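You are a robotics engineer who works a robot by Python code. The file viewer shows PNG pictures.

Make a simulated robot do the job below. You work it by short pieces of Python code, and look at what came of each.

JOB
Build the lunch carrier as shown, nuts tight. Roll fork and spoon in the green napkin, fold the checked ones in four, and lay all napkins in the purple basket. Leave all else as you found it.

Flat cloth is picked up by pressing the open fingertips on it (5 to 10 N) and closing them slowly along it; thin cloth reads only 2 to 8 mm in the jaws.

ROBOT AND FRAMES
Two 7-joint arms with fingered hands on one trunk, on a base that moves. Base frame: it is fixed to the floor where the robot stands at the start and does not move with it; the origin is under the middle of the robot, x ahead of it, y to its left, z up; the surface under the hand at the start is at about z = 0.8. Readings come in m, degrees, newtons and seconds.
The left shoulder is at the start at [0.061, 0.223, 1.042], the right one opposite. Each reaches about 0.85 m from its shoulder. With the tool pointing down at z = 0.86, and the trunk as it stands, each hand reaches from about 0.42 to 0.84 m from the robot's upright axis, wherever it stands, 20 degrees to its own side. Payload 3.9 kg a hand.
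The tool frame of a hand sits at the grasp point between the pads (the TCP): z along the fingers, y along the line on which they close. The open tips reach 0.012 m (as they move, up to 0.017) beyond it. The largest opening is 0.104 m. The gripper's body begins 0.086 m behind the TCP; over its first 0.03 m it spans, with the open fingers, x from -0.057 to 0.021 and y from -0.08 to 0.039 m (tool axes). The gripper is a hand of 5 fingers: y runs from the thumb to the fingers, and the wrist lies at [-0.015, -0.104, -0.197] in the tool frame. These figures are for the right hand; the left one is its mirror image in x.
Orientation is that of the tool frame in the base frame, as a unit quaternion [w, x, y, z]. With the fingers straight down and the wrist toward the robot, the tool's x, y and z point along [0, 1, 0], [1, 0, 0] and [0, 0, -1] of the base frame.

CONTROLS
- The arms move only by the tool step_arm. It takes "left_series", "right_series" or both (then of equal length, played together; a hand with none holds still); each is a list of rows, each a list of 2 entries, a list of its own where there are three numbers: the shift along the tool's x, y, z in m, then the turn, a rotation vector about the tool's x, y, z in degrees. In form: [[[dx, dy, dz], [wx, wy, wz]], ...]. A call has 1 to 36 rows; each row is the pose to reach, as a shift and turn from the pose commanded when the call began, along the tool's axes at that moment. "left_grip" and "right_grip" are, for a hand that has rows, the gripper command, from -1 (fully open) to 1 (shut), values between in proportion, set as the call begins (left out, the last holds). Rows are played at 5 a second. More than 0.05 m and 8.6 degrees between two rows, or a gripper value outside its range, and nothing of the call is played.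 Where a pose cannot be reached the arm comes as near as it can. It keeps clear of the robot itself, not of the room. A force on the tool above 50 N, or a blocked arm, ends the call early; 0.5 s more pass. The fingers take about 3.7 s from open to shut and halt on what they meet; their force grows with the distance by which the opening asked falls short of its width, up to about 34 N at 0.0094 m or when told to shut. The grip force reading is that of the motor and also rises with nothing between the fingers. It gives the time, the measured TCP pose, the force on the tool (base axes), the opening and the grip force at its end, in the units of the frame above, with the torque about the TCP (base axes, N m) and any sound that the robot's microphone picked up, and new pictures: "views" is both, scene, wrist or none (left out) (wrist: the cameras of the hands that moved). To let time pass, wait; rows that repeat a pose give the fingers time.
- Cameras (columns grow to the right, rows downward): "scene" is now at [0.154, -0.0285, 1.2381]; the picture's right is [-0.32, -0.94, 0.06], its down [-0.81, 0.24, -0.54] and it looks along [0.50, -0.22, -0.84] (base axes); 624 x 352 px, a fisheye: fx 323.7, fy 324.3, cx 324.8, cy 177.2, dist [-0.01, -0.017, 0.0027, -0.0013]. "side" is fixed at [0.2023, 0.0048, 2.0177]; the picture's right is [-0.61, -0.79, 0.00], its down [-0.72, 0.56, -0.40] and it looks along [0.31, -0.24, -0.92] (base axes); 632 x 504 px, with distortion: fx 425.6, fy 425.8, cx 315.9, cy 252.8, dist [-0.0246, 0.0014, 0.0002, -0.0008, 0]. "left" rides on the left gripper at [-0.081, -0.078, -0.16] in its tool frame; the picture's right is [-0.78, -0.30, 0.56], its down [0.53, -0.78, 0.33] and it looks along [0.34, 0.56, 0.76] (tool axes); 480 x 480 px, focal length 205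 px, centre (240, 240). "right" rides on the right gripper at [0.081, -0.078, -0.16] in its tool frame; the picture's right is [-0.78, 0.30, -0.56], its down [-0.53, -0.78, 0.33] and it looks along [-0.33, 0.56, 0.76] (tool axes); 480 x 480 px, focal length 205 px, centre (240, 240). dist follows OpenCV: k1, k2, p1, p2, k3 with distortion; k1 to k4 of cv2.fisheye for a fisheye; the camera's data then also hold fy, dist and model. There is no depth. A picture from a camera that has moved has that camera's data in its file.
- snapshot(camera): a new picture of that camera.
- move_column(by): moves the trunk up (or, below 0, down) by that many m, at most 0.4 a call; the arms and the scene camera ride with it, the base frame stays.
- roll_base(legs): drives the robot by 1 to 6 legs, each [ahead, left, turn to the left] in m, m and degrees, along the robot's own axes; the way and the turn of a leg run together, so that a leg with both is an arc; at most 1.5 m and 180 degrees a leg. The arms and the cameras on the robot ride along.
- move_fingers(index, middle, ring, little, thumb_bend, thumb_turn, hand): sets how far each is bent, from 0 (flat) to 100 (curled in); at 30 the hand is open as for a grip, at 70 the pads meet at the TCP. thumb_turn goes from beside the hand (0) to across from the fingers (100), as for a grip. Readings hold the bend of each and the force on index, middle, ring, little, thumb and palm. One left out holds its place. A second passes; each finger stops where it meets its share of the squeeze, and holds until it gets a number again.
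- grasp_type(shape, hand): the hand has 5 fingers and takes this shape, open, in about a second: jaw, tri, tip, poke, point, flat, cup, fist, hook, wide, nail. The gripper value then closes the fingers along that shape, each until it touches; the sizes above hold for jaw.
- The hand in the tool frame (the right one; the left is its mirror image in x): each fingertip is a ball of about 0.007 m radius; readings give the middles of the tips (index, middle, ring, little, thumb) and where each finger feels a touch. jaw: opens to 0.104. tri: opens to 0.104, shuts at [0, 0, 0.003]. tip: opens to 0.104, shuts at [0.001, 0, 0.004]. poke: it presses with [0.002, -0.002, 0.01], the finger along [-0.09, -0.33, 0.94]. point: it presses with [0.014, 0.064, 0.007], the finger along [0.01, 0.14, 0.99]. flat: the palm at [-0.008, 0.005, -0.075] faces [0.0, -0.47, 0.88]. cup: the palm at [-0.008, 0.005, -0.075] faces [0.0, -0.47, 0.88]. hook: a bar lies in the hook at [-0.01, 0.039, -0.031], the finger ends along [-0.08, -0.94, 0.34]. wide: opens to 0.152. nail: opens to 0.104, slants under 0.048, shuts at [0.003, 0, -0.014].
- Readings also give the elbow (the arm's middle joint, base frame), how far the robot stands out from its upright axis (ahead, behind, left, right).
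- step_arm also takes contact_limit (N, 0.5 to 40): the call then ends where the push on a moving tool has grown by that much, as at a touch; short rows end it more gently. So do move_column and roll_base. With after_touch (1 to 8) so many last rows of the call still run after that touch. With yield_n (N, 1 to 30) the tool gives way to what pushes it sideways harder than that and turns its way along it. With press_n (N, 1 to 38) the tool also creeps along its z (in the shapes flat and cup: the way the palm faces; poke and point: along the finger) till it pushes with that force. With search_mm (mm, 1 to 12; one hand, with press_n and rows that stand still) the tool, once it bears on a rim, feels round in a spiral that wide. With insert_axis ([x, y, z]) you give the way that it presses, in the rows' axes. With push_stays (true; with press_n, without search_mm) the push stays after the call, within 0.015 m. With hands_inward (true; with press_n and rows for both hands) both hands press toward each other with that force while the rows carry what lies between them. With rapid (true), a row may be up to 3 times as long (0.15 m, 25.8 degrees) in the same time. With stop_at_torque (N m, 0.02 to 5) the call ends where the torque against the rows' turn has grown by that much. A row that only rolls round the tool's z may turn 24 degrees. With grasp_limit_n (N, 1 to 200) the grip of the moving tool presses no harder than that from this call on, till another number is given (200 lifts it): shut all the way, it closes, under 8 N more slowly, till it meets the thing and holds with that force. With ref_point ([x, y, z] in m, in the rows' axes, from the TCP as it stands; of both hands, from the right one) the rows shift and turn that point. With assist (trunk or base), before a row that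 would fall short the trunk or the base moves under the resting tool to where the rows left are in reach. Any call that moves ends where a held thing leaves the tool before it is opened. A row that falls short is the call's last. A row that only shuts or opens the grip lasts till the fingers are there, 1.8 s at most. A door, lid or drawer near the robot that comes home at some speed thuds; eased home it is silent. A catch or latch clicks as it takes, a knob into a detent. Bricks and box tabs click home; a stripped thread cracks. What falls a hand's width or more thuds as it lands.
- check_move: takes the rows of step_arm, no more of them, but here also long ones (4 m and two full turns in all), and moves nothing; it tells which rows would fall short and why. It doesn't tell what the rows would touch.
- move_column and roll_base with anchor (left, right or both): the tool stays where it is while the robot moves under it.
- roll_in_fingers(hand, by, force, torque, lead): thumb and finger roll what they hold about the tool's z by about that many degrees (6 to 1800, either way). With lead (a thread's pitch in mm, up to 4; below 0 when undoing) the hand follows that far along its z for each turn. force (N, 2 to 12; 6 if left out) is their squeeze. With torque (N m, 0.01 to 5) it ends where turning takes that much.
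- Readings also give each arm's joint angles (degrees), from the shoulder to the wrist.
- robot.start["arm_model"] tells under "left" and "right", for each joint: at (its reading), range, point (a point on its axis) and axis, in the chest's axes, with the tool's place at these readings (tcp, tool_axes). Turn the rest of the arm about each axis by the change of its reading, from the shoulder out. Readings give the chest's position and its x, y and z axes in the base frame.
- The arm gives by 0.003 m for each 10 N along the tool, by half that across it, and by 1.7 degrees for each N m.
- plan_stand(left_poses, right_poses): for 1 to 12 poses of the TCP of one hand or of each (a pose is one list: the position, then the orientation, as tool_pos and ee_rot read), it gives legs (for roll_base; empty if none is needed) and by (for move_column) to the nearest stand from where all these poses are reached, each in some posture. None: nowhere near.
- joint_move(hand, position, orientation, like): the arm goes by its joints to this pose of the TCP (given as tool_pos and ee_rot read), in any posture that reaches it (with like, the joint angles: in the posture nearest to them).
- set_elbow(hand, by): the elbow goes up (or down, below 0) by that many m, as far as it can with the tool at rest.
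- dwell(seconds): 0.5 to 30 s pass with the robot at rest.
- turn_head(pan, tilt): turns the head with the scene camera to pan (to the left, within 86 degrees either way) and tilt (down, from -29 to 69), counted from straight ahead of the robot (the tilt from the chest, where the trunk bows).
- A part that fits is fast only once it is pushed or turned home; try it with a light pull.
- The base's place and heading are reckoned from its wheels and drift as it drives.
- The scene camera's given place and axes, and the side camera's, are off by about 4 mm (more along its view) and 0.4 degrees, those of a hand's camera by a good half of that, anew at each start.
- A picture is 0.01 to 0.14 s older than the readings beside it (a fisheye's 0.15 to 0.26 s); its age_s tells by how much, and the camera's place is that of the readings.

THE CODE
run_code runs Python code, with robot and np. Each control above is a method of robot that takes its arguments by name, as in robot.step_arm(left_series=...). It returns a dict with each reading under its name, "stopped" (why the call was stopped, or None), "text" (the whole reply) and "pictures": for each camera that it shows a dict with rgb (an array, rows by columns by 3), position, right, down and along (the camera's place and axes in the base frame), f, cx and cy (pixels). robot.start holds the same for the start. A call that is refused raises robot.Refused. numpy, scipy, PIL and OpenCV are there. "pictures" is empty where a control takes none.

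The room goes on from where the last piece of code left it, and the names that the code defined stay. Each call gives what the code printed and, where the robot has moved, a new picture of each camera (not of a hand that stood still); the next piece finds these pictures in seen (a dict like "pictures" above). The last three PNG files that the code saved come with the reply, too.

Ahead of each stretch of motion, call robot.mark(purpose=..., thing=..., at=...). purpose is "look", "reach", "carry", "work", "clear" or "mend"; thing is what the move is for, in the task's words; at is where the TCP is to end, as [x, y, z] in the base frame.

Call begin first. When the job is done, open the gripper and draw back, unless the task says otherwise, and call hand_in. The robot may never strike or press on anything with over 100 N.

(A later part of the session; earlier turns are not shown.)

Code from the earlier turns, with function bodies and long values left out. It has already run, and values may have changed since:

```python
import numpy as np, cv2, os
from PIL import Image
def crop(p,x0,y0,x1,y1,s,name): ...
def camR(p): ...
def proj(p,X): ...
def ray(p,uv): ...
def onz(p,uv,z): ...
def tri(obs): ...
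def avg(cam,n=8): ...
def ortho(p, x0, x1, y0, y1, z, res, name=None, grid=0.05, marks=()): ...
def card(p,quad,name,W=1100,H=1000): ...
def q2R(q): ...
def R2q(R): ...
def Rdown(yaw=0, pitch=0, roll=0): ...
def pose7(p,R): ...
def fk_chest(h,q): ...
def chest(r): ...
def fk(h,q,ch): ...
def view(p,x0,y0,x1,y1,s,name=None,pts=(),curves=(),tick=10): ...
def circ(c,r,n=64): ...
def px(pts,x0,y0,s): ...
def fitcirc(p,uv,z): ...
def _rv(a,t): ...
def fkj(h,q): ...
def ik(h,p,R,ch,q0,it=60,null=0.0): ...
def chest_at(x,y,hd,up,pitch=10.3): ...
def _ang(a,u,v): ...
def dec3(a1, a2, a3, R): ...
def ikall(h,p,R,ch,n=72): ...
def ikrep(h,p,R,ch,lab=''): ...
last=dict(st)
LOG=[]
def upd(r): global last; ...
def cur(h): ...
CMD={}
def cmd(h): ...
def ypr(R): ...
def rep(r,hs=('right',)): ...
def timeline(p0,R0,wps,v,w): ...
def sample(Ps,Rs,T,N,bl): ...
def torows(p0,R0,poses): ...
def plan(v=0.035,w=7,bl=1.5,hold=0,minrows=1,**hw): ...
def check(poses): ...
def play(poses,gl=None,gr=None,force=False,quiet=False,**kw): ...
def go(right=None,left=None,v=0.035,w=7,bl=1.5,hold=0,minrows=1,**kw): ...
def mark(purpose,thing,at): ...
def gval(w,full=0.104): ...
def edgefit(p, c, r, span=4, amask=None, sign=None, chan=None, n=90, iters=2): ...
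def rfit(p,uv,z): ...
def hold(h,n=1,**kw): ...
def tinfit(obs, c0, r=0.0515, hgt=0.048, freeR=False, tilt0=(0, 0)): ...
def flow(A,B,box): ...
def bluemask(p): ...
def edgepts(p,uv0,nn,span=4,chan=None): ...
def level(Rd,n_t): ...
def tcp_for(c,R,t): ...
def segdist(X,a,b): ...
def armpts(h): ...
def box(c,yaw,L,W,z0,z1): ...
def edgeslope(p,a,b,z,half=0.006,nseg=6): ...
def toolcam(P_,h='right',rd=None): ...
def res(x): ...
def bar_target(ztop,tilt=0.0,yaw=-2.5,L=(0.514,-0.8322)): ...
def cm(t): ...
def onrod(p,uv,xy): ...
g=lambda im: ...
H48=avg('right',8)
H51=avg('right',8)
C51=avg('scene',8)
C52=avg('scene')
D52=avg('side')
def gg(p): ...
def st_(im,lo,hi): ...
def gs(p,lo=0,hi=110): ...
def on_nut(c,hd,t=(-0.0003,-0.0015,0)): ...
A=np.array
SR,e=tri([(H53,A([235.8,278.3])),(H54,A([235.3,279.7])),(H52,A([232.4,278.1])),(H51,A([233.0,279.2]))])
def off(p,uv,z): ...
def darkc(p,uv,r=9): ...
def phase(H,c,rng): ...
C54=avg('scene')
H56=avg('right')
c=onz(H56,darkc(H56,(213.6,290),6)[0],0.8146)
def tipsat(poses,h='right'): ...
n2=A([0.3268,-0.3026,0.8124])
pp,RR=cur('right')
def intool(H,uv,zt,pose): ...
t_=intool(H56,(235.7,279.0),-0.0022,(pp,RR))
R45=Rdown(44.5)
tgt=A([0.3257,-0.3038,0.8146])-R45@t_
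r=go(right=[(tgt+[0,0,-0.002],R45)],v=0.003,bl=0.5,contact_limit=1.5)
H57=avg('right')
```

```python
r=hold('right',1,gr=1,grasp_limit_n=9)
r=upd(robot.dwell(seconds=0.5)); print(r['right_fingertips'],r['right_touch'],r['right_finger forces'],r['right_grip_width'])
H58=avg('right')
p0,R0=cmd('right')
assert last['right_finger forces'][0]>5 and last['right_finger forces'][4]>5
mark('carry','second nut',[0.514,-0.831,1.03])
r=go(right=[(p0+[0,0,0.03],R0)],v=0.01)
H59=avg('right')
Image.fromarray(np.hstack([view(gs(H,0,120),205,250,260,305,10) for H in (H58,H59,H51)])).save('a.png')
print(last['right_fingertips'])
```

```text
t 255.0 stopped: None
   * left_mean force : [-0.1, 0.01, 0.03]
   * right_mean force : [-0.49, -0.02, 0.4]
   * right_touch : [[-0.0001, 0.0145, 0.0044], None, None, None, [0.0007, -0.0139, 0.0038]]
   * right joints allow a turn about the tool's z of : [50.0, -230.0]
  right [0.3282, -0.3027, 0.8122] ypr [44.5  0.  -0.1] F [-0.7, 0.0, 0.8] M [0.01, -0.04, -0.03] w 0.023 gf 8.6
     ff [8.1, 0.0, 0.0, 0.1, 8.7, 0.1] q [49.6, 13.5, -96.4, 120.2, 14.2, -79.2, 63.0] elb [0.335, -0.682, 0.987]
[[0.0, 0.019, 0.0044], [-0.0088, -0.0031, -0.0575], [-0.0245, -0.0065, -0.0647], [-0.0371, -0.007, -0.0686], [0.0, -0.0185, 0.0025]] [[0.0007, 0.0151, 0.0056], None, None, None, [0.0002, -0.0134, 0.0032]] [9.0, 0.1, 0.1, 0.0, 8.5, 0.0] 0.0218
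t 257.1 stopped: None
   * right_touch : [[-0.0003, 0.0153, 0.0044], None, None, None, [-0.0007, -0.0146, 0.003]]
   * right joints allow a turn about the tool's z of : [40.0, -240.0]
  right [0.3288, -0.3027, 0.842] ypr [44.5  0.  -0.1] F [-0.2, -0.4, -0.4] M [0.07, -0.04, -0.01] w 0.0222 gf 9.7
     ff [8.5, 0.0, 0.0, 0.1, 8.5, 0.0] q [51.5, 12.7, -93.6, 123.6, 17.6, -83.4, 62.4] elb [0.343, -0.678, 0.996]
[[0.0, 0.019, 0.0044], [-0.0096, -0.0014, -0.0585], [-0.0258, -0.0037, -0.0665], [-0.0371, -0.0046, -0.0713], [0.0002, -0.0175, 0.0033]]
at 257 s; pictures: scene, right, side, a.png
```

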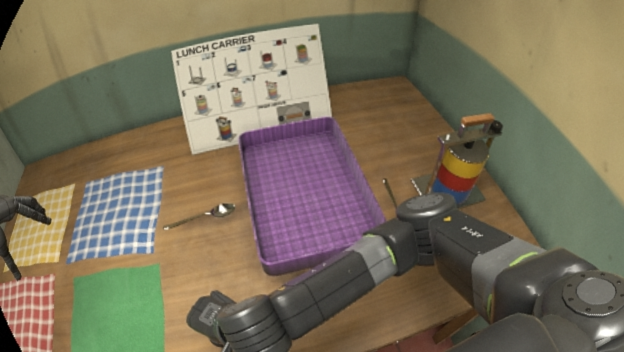

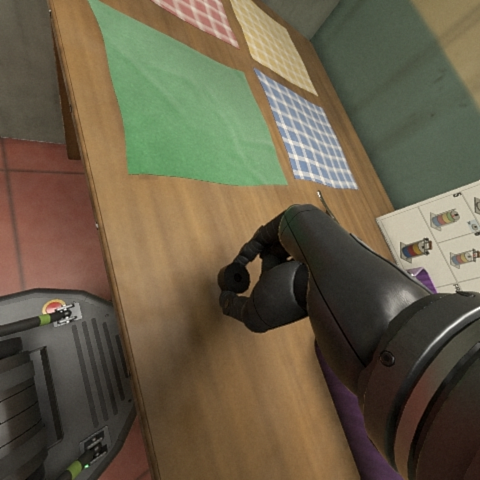

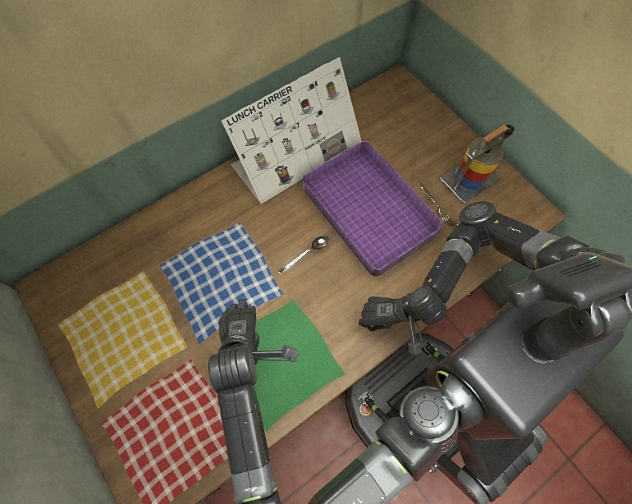

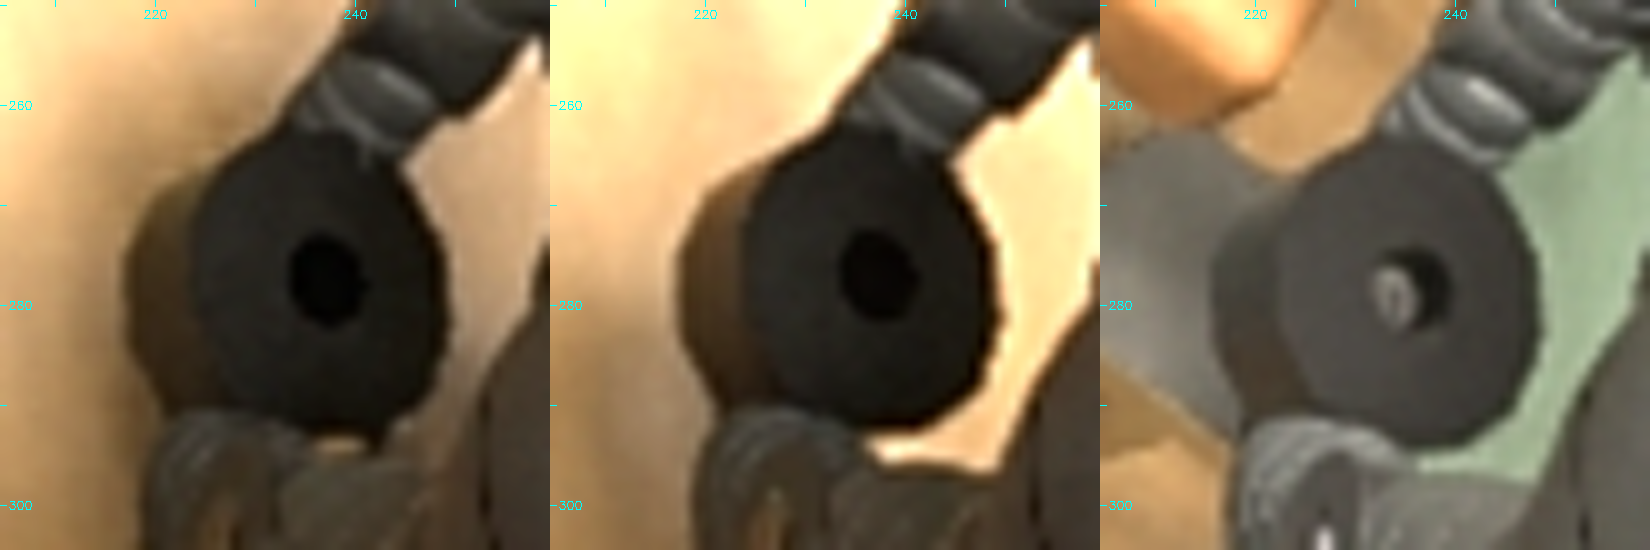

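```python
pp,RR=cur('right')
tn=intool(H59,(237.1,277.0),-0.0022,(pp,RR)); print('nut in tool',tn)
def ontool(c,R,t): return A(c)-R@A(t)
R45=Rdown(45)
aim=ontool([0.5148,-0.8305,1.034],R45,[tn[0],tn[1],0]); print(aim)
wps=[(A([0.355,-0.35,0.91]),R45),(A([0.44,-0.56,1.005]),R45),(A([0.50,-0.75,1.045]),R45),(aim+[-0.002,0.015,0.006],R45,0.025),(aim,R45,0.01)]
P=plan(right=wps,v=0.04); e=tipsat(P); print(len(P['right']),e)
r=play(P)
H60=avg('right',16); view(gs(H60,0,200),180,240,280,320,10,'a.png');
```

```text
nut in tool [ 0.0006 -0.0008 -0.0022]
[ 0.5158 -0.8303  1.034 ]
20 (array([ 0.0015, -0.0003, -0.0027]), ['every row is in reach'])
t 262.4 stopped: None
   * right_touch : [[-0.0002, 0.0148, 0.004], None, None, None, [0.0006, -0.0127, 0.0034]]
   * right joints allow a turn about the tool's z of : [200.0, -130.0]
  right [0.5176, -0.8299, 1.032] ypr [45.  -0.1  0.5] F [-0.2, 0.0, -0.3] M [0.02, -0.03, -0.01] w 0.0226 gf 8.1
     ff [8.5, 0.0, 0.1, 0.1, 8.5, 0.0] q [66.3, 81.6, -57.0, 92.8, 108.9, -68.7, -37.5] elb [0.158, -0.947, 1.186]
at 262 s; pictures: scene, right, side, a.png
```

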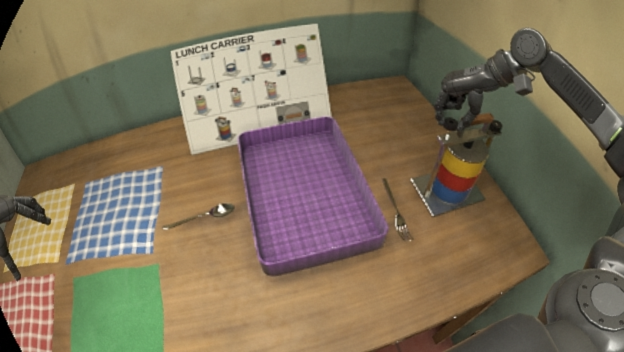

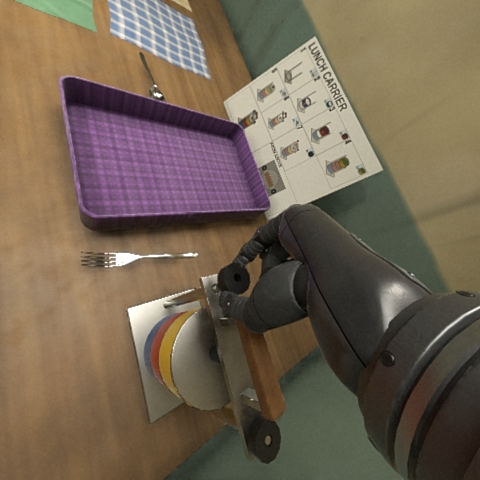

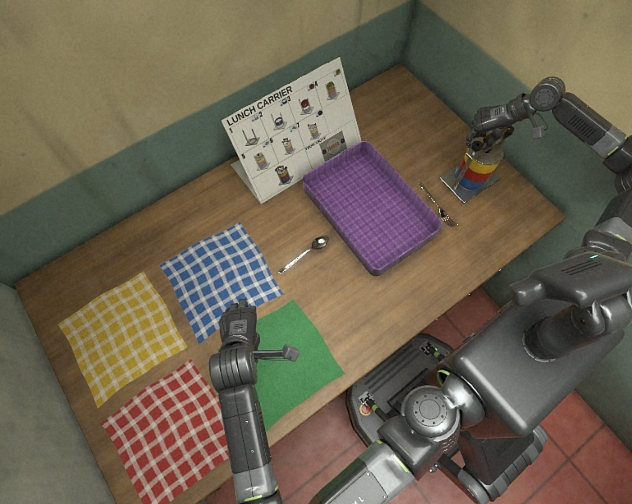

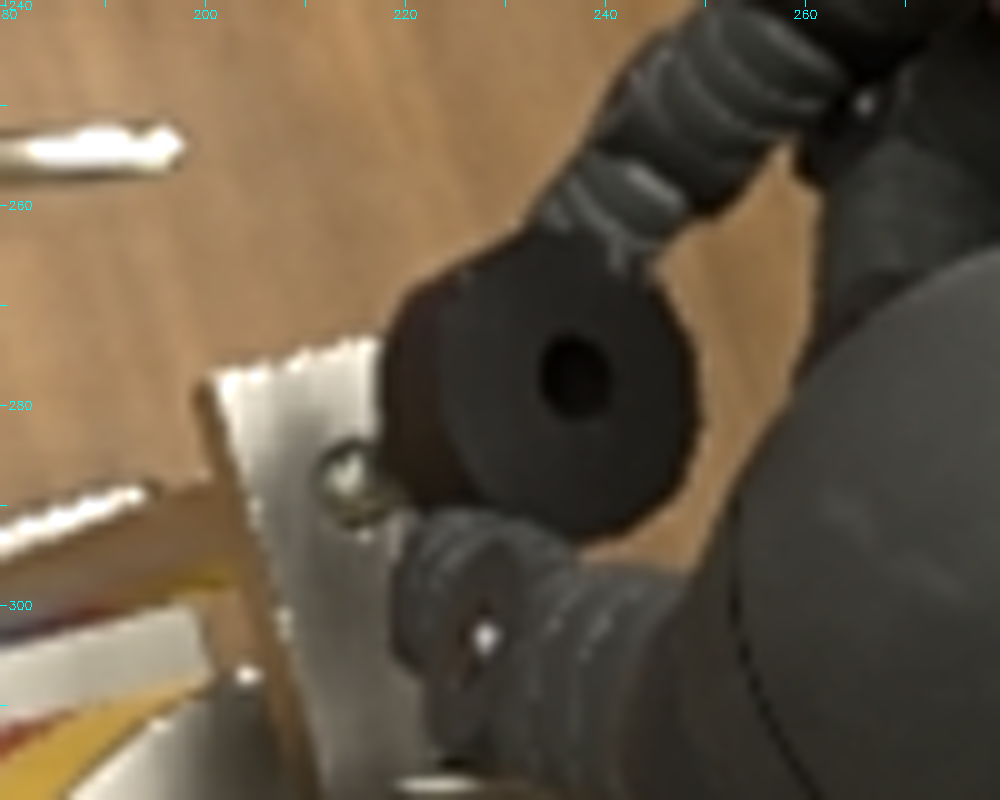

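```python
pp,RR=cur('right')
for z in (0.987,0.989,0.991): print(z,onz(H60,A([215.2,287.8]),z), 'first', onz(H48,A([215.3,287.0]),z))
view(gs(H60,0,200),200,270,240,305,20,'a.png',curves=[circ([0.514,-0.8312,0.988],0.0052),circ([0.514,-0.8312,0.988],0.004),circ([0.514,-0.8312,1.005],0.004)])
view(gs(H48,0,200),200,270,240,305,20,'b.png',curves=[circ([0.5083,-0.9726,0.988],0.0052),circ([0.5083,-0.9726,0.988],0.004),circ([0.5083,-0.9726,1.005],0.004)])
view(gs(H60,0,200),235,405,295,470,14,'c.png',pts=[SR]);
tn=intool(H60,(237.0,277.2),-0.0022,(pp,RR)); print(tn,pp+RR@tn)
```

```text
0.987 [ 0.5169 -0.8329  0.987 ] first [ 0.5078 -0.9726  0.987 ]
0.989 [ 0.5159 -0.8329  0.989 ] first [ 0.507  -0.9718  0.989 ]
0.991 [ 0.5148 -0.8328  0.991 ] first [ 0.5062 -0.9711  0.991 ]
[ 0.0008 -0.0011 -0.0022] [ 0.5163 -0.8302  1.0342]
at 262 s; pictures: a.png, b.png, c.png
```

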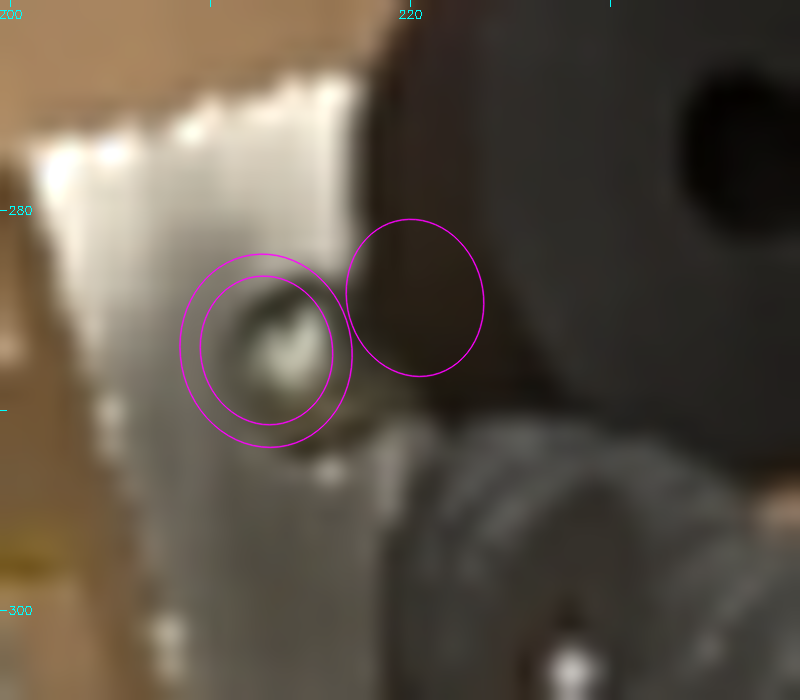

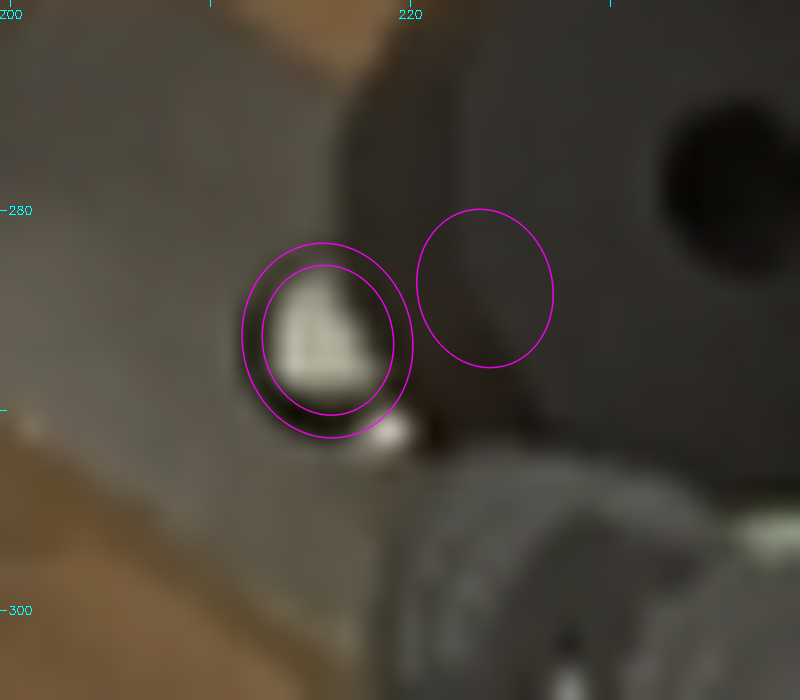

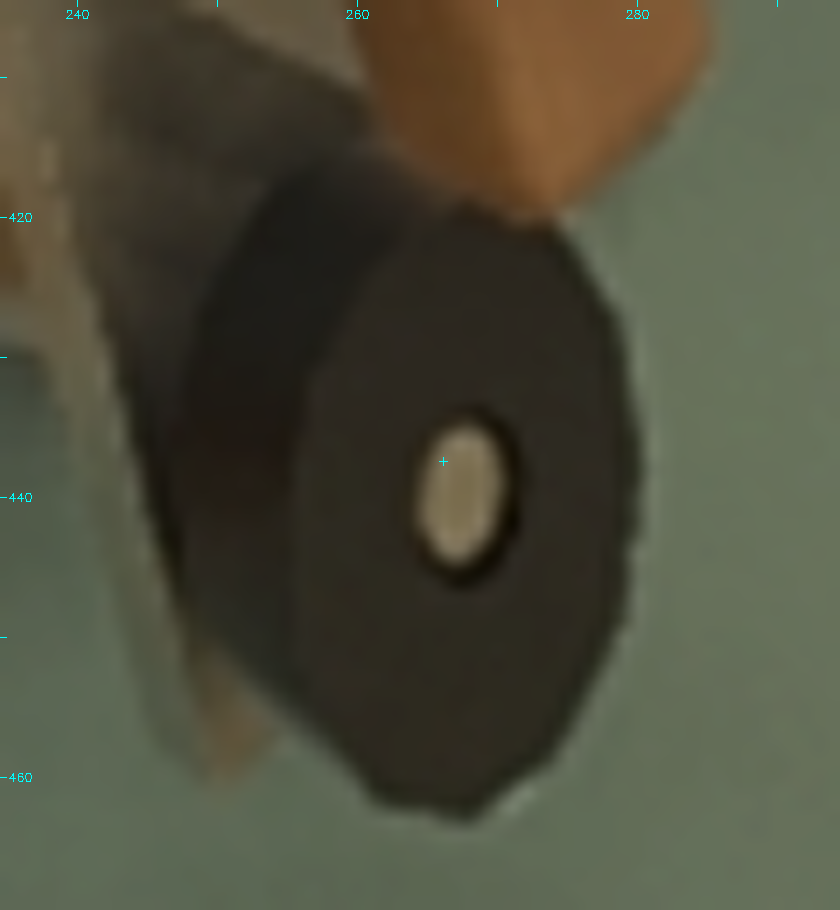

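```python
CMD.pop('right',None)
pp,RR=cur('right'); R45=Rdown(45)
tg=A([pp[0]-0.0002,pp[1]-0.0024,1.0225])
mark('carry','second nut',[tg[0],tg[1],1.008])
r=go(right=[(A([tg[0],tg[1],1.028]),R45),(tg,R45)],v=0.004,bl=0.5,quiet=True); print(cur('right')[0],last['right_ft_force'])
p0,R0=cmd('right')
r=play({'right':[(p0,R0)]*3},press_n=4,search_mm=3,force=True)
H61=avg('right',16); view(gs(H61,0,150),195,240,275,320,10,'a.png');
```

```text
[ 0.5172 -0.8332  1.0221] [-0.2, -0.5, 0.0]
t 282.2 stopped: None
   * left_mean force : [-0.06, -0.02, 0.05]
   * right_mean force : [-0.9, 0.04, 2.38]
   * right_touch : [[-0.0004, 0.015, 0.004], None, None, None, [0.0002, -0.0129, 0.0032]]
   * right joints allow a turn about the tool's z of : [200.0, -140.0]
   * the right tool went since the first touch : [-0.0004, -0.0007, -0.0003]
  right [0.5166, -0.8334, 1.0073] ypr [45.1  0.3 -0.1] F [-1.0, 4.6, 2.1] M [0.06, -0.05, -0.05] w 0.0234 gf 8.6
     ff [10.4, 0.1, 0.1, 0.0, 7.5, 0.1] q [61.4, 82.5, -56.4, 93.0, 109.6, -64.4, -40.4] elb [0.152, -0.948, 1.183]
at 282 s; pictures: scene, right, side, a.png
```

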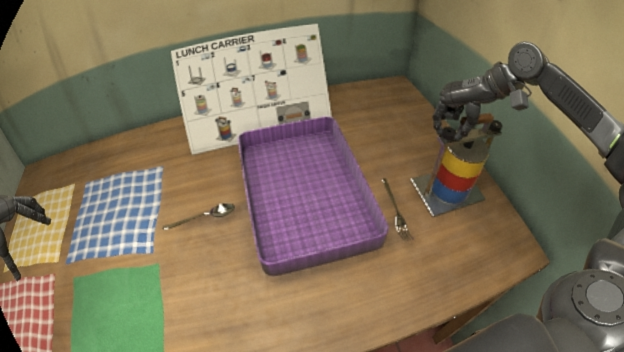

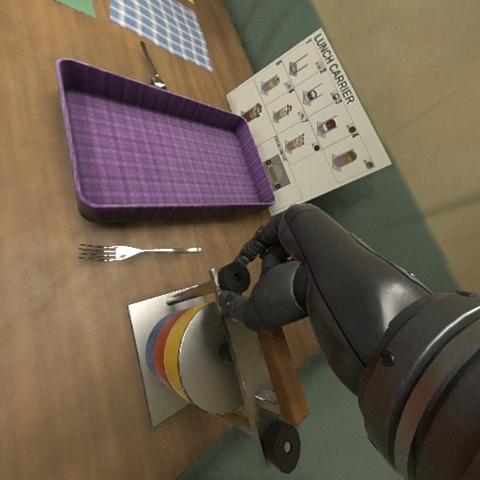

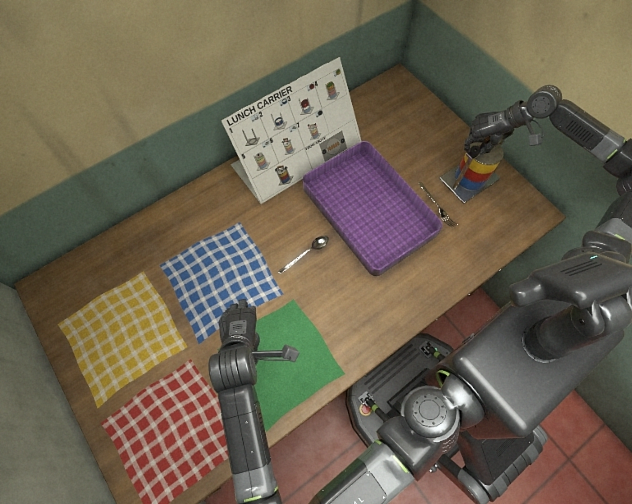

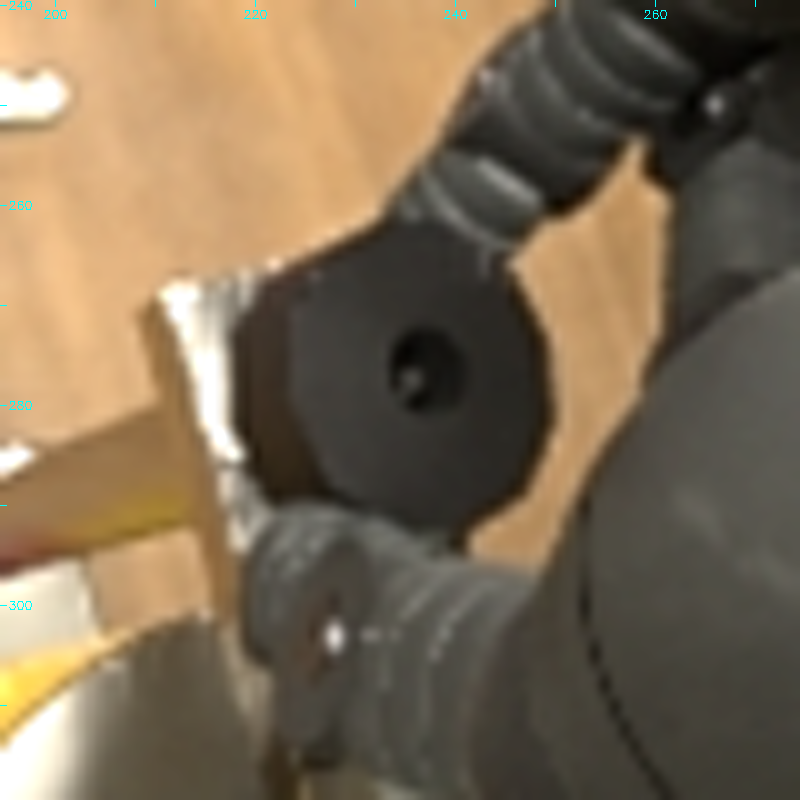

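```python
CMD.pop('right',None)
pp,RR=cur('right')
mark('work','second nut',[0.5165,-0.832,1.004])
r=play({'right':[(pp+[-0.0002,0.0014,0],RR)]},force=True)
r=upd(robot.roll_in_fingers(hand='right',by=1800,lead=1.25,force=7,torque=0.12)); CMD.pop('right',None)
rep(r)
H62=avg('right',16); view(gs(H62,0,150),195,240,275,320,10,'a.png');
```

```text
t 282.5 stopped: None
   * right_touch : [[0.0, 0.0146, 0.0044], None, None, None, [0.0005, -0.0132, 0.003]]
   * right joints allow a turn about the tool's z of : [200.0, -140.0]
  right [0.5165, -0.8331, 1.0073] ypr [45.   0.2 -0.2] F [-1.4, 2.4, 2.1] M [0.04, -0.06, -0.07] w 0.0234 gf 9.1
     ff [9.5, 0.1, 0.0, 0.0, 8.2, 0.0] q [61.4, 82.4, -56.4, 93.0, 109.5, -64.4, -40.2] elb [0.152, -0.948, 1.183]
t 315.6 stopped: the twist at the wrist rose to the torque asked for
   * left_mean force : [0.01, 0.06, 0.16]
   * right_mean force : [-0.08, 0.64, 0.74]
   * right_touch : [[-0.0003, 0.0199, 0.006], None, None, None, None]
   * fingers rolled : 365.0
   * strokes : 10
  right [0.5182, -0.8244, 1.0009] ypr [ 7.9  1.9 -0.5] F [0.6, -0.4, 0.7] M [0.06, -0.08, 0.02] w 0.03 gf 0.0
     ff [1.2, 0.0, 0.0, 0.1, 0.0, 0.1] q [57.5, 88.0, -56.9, 111.3, 76.5, -52.6, 19.0] elb [0.124, -0.952, 1.197]
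at 316 s; pictures: scene, right, side, a.png
```

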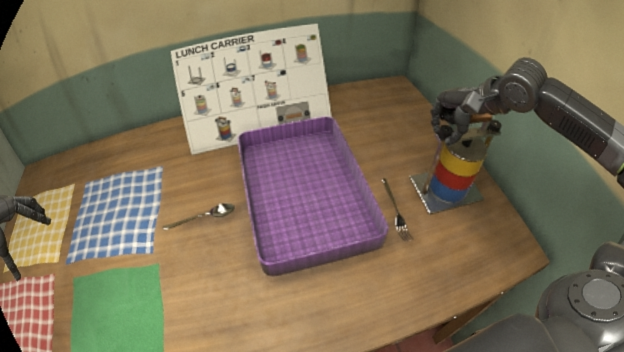

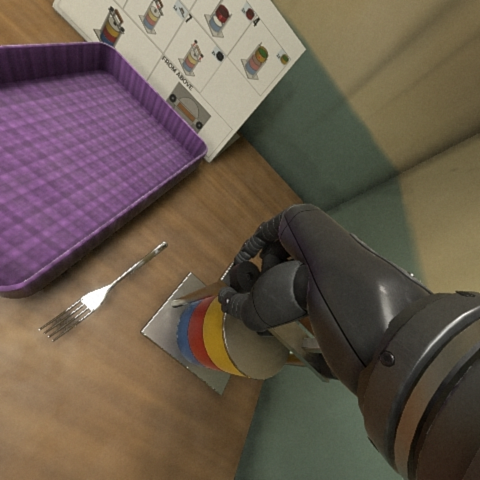

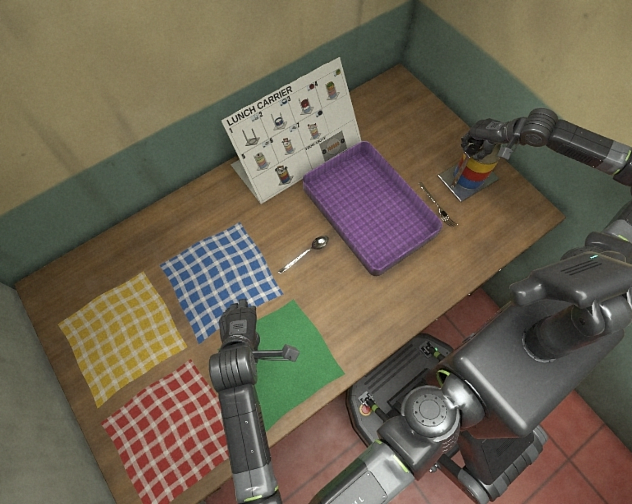

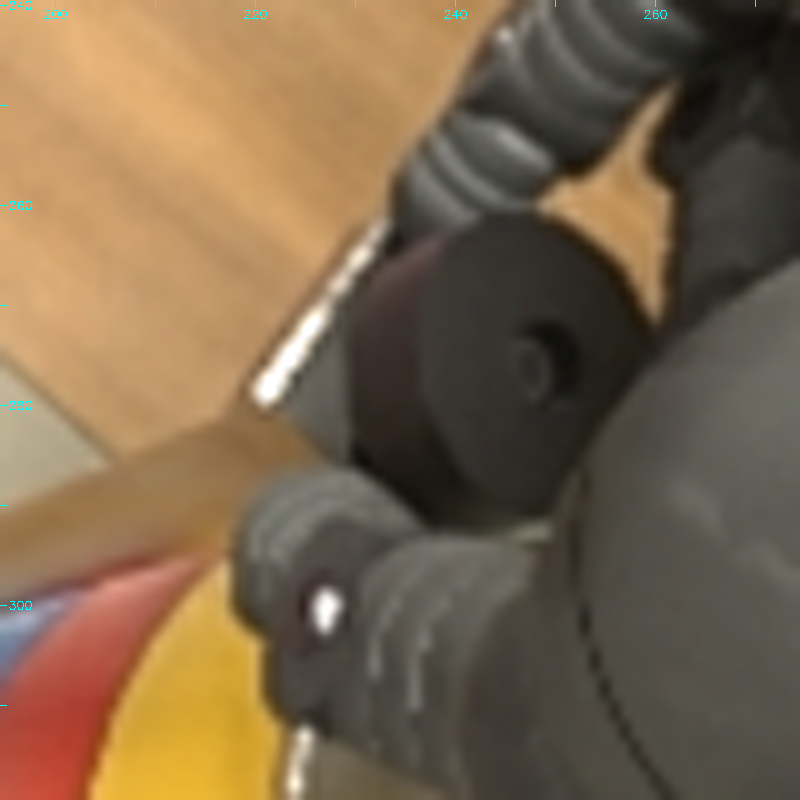

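```python
print(r['text'])
C62=avg('scene',10); D62=avg('side',10)
b=view(gg(C62),400,70,530,225,6); c=view(gg(C54),400,70,530,225,6)
Image.fromarray(np.hstack([c,b])).save('b.png')
b=view(gg(D62),420,100,540,220,6); c=view(gg(D52),420,100,540,220,6)
Image.fromarray(np.hstack([c,b])).save('c.png')
view(gg(H62),120,200,360,410,4,'a.png');
```

```text
time: 315.6
left_tool_pos: [0.4581, -0.0194, 1.0609]
left_ee_rot: [0.003, 0.865, 0.501, 0.002]
left_ft_force: [0.0, 0.1, 0.2]
left_mean force: [0.01, 0.06, 0.16]
left_moment: [-0.01, 0.03, -0.01]
left_grip_width: 0.1037
left_grasp_force: 0.1
left_shape: jaw
left_bend: [30.0, 30.0, 30.0, 30.0, 30.0, 97.0]
left_finger forces: [0.0, 0.0, 0.0, 0.0, 0.1, 0.0]
left_fingertips: [[-0.0052, 0.0584, 0.0031], [0.0104, 0.0586, 0.0035], [0.0271, 0.0605, 0.0001], [0.0429, 0.0574, -0.0199], [0.0002, -0.0589, 0.0017]]
left_joint angles: [69.0, 94.4, -58.4, 117.4, 99.9, -60.4, -6.8]
left_elbow: [0.092, 0.149, 1.216]
right_tool_pos: [0.5182, -0.8244, 1.0009]
right_ee_rot: [0.014, 0.657, 0.754, 0.01]
right_ft_force: [0.6, -0.4, 0.7]
right_mean force: [-0.08, 0.64, 0.74]
right_moment: [0.06, -0.08, 0.02]
right_grip_width: 0.03
right_grasp_force: 0.0
right_shape: tip
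right_bend: [57.0, 100.0, 100.0, 100.0, 62.0, 100.0]
right_finger forces: [1.2, 0.0, 0.0, 0.1, 0.0, 0.1]
right_fingertips: [[-0.0001, 0.0246, 0.004], [-0.0081, -0.0016, -0.0579], [-0.0258, -0.0037, -0.0665], [-0.0365, -0.0061, -0.0703], [0.0015, -0.0162, 0.0025]]
right_touch: [[-0.0003, 0.0199, 0.006], -, -, -, -]
right_joint angles: [57.5, 88.0, -56.9, 111.3, 76.5, -52.6, 19.0]
right_elbow: [0.124, -0.952, 1.197]
trunk travel left (down, up): [-0.318, 0.073]
robot x, y, heading: [0.0762, -0.4011, 0.2]
stands out: [0.49, 0.36, 0.62, 0.61]
chest position: [0.0548, -0.4022, 1.2036]
chest axes: [[0.9998, -0.0009, -0.0207], [0.0009, 1.0, 0.0], [0.0207, 0.0, 0.9998]]
head pan, tilt: [-19.1, 47.4]
fingers rolled: 365.0
strokes: 10
stopped: the twist at the wrist rose to the torque asked for
at 316 s; pictures: b.png, c.png, a.png
```

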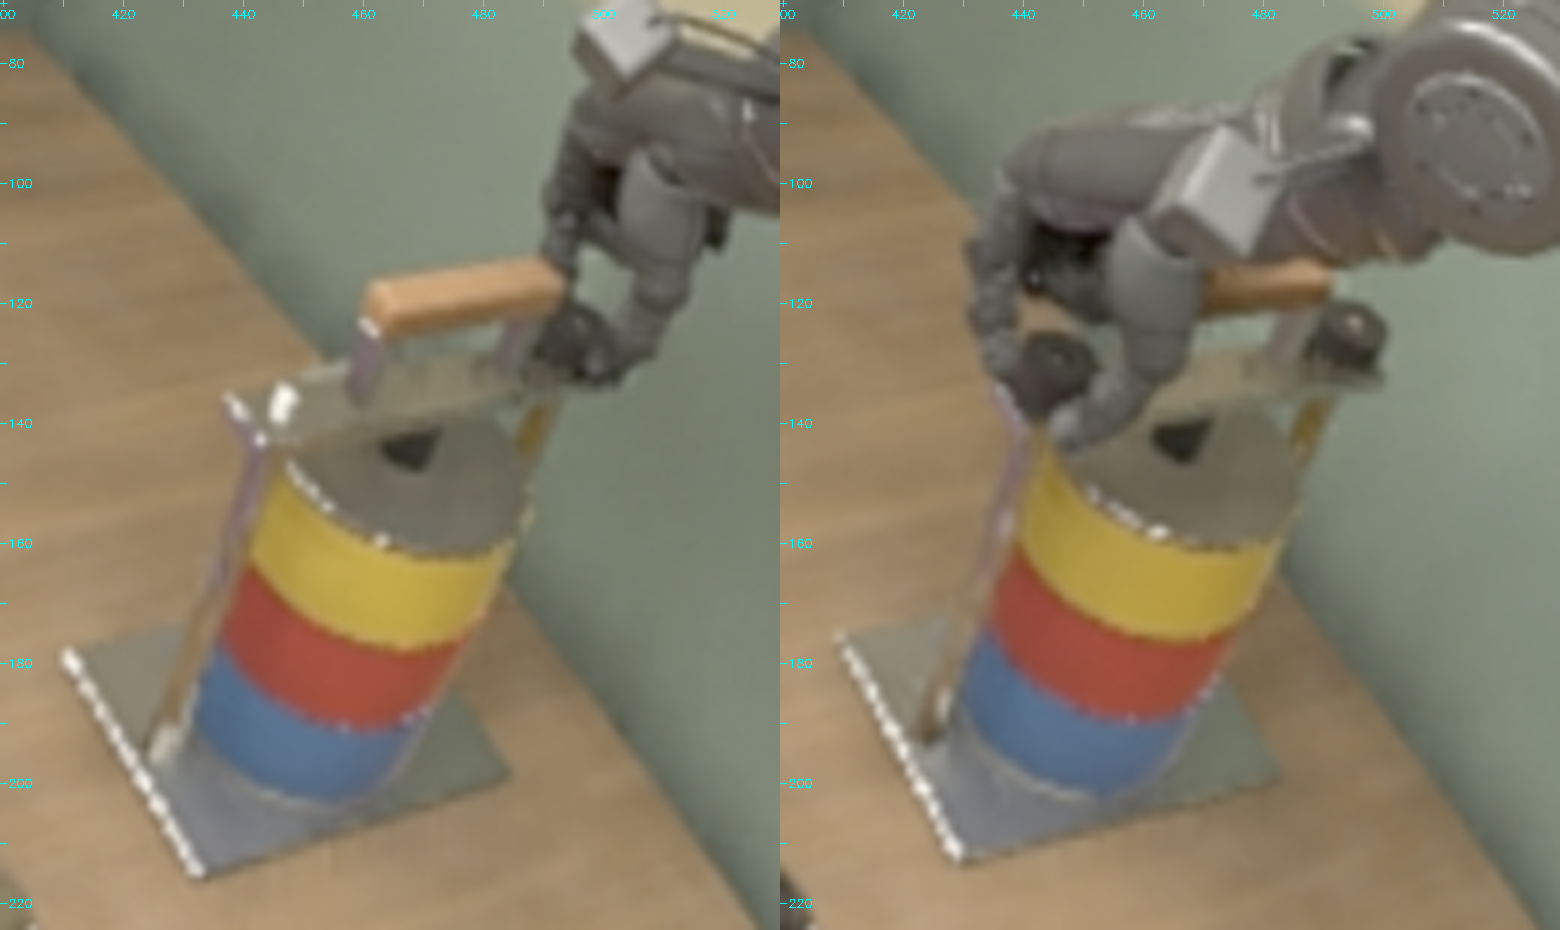

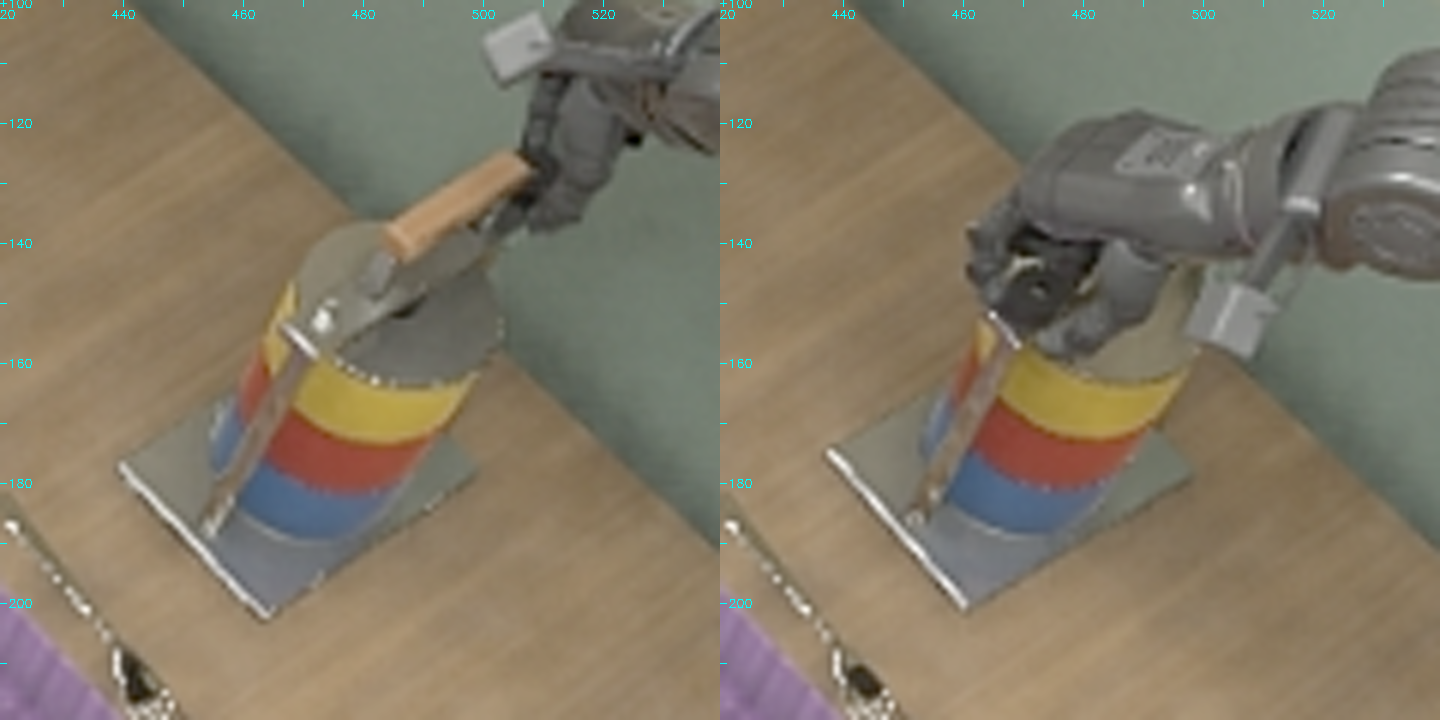

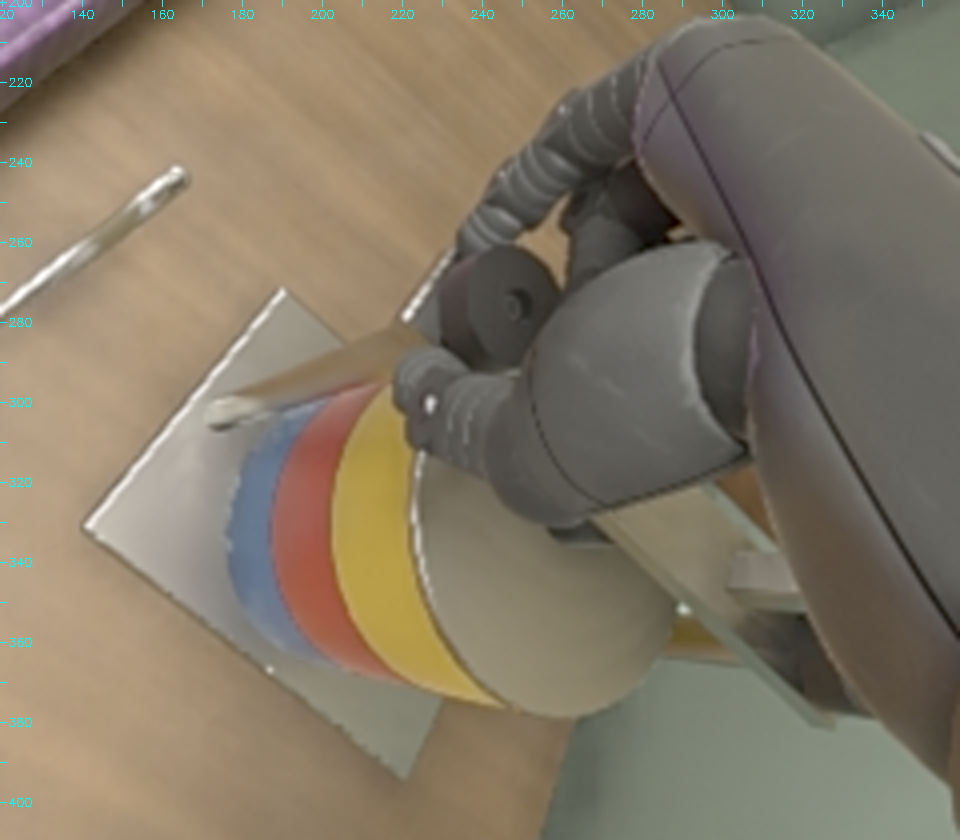

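```python
pp,RR=cur('right')
c=onz(H62,A([248.4,275.8]),1.0084); print('nut',c,'in tool',RR.T@(c-pp))
for uv in ((190,271.5),(140.5,331),(220.5,394)): print(onz(H62,A(uv,float),0.804))
for uv in ((129.5,304.5),(152.5,426)): print(onz(H61,A(uv,float),0.804))
print('bar corner',onz(H62,A([220.3,280.0]),0.988),onz(H62,A([327.5,380.5]),0.988))
view(gs(H62,0,150),215,245,275,305,14,'a.png',curves=[circ(c,0.0148),circ(c,0.0042),circ([c[0],c[1],1.005],0.0032)])
view(gs(C62,0,170),425,95,485,150,16,'b.png',pts=[pp+RR@A(t) for t in last['right_fingertips']]);
```

```text
nut [ 0.5234 -0.8316  1.0084] in tool [-0.0079  0.0044 -0.0073]
[ 0.5845 -0.8225  0.804 ]
[ 0.4642 -0.8116  0.804 ]
[ 0.448  -0.9775  0.804 ]
[ 0.4565 -0.8172  0.804 ]
[ 0.4469 -0.9827  0.804 ]
bar corner [ 0.5128 -0.8165  0.988 ] [ 0.4966 -0.9856  0.988 ]
at 316 s; pictures: a.png, b.png
```

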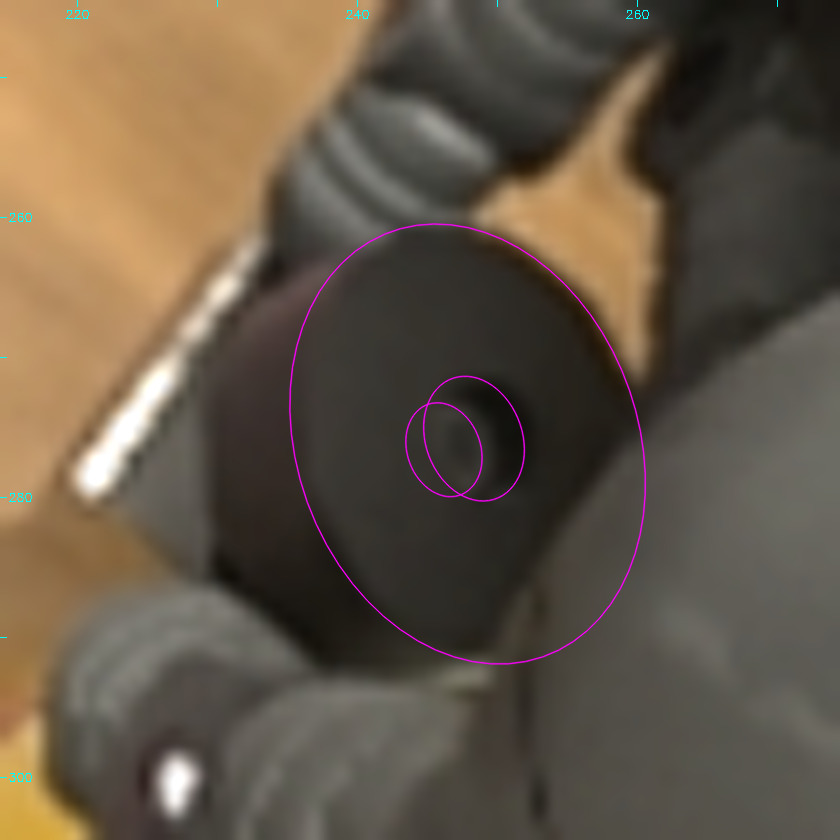

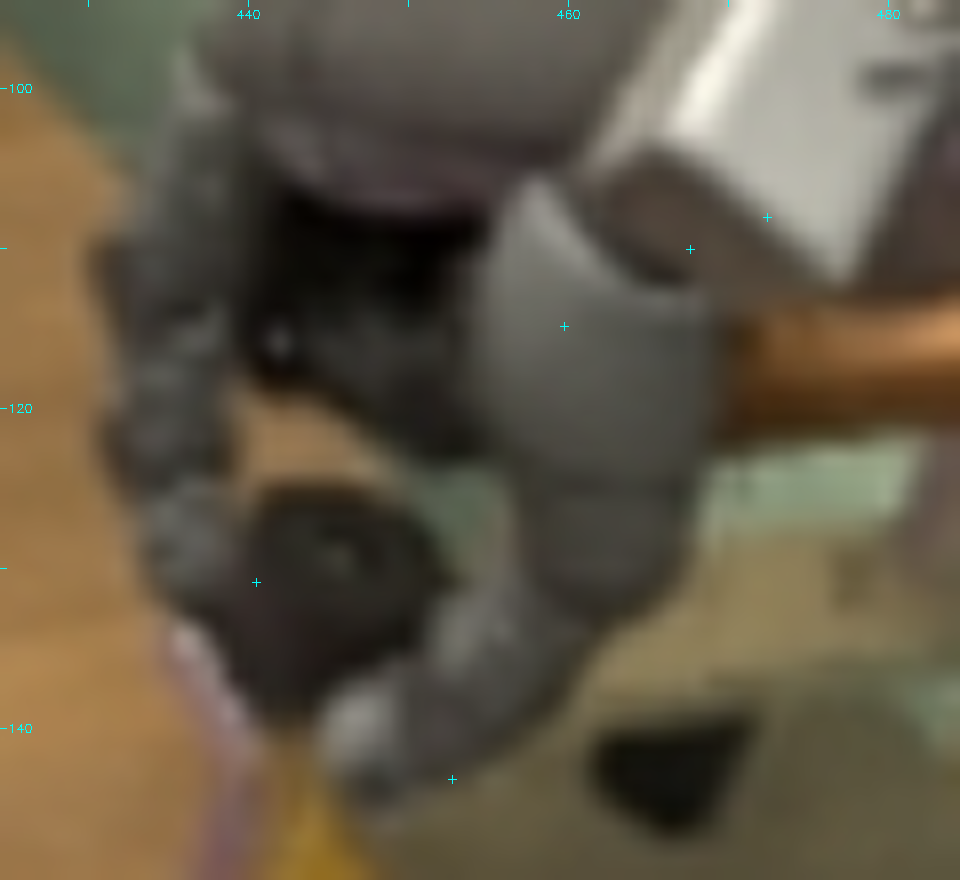

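```python
pp,RR=cur('right')
def on_toolplane(P,uv,ax,val,pose):
    p,R=pose; o=R.T@(A(P['position'])-p); d=R.T@ray(P,A(uv,float)); return np.round(o+d*(val-o[ax])/d[ax],4)
for uv in ((441,119),(446,119.5),(450,123),(453,123.5),(455,122.5)):
    print(uv,on_toolplane(C62,A(uv)+[5,2],0,-0.009,(pp,RR)),on_toolplane(C62,A(uv)+[5,2],0,-0.026,(pp,RR)))
# other views of the curled fingers from the far side
L=[l for l in LOG if abs(l['time']-233.8)<0.05][0]; pose52=(A(L['right_tool_pos']),q2R(L['right_ee_rot']))
view(gs(C52,0,170),480,85,540,140,16,'a.png',pts=[pose52[0]+pose52[1]@A(t) for t in L['right_fingertips']])
L=[l for l in LOG if abs(l['time']-174.8)<0.05][0]; pose51=(A(L['right_tool_pos']),q2R(L['right_ee_rot']))
view(gs(C51,0,170),475,85,535,140,16,'b.png',pts=[pose51[0]+pose51[1]@A(t) for t in L['right_fingertips']]);
```

```text
(441, 119) [-0.009   0.0259 -0.0195] [-0.026   0.038  -0.0041]
(446, 119.5) [-0.009   0.0136 -0.0281] [-0.026   0.0252 -0.0131]
(450, 123) [-0.009   0.0014 -0.0287] [-0.026   0.0125 -0.0137]
(453, 123.5) [-0.009  -0.0058 -0.0334] [-0.026   0.0051 -0.0185]
(455, 122.5) [-0.009  -0.0094 -0.039 ] [-0.026   0.0013 -0.0244]
at 316 s; pictures: a.png, b.png
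```

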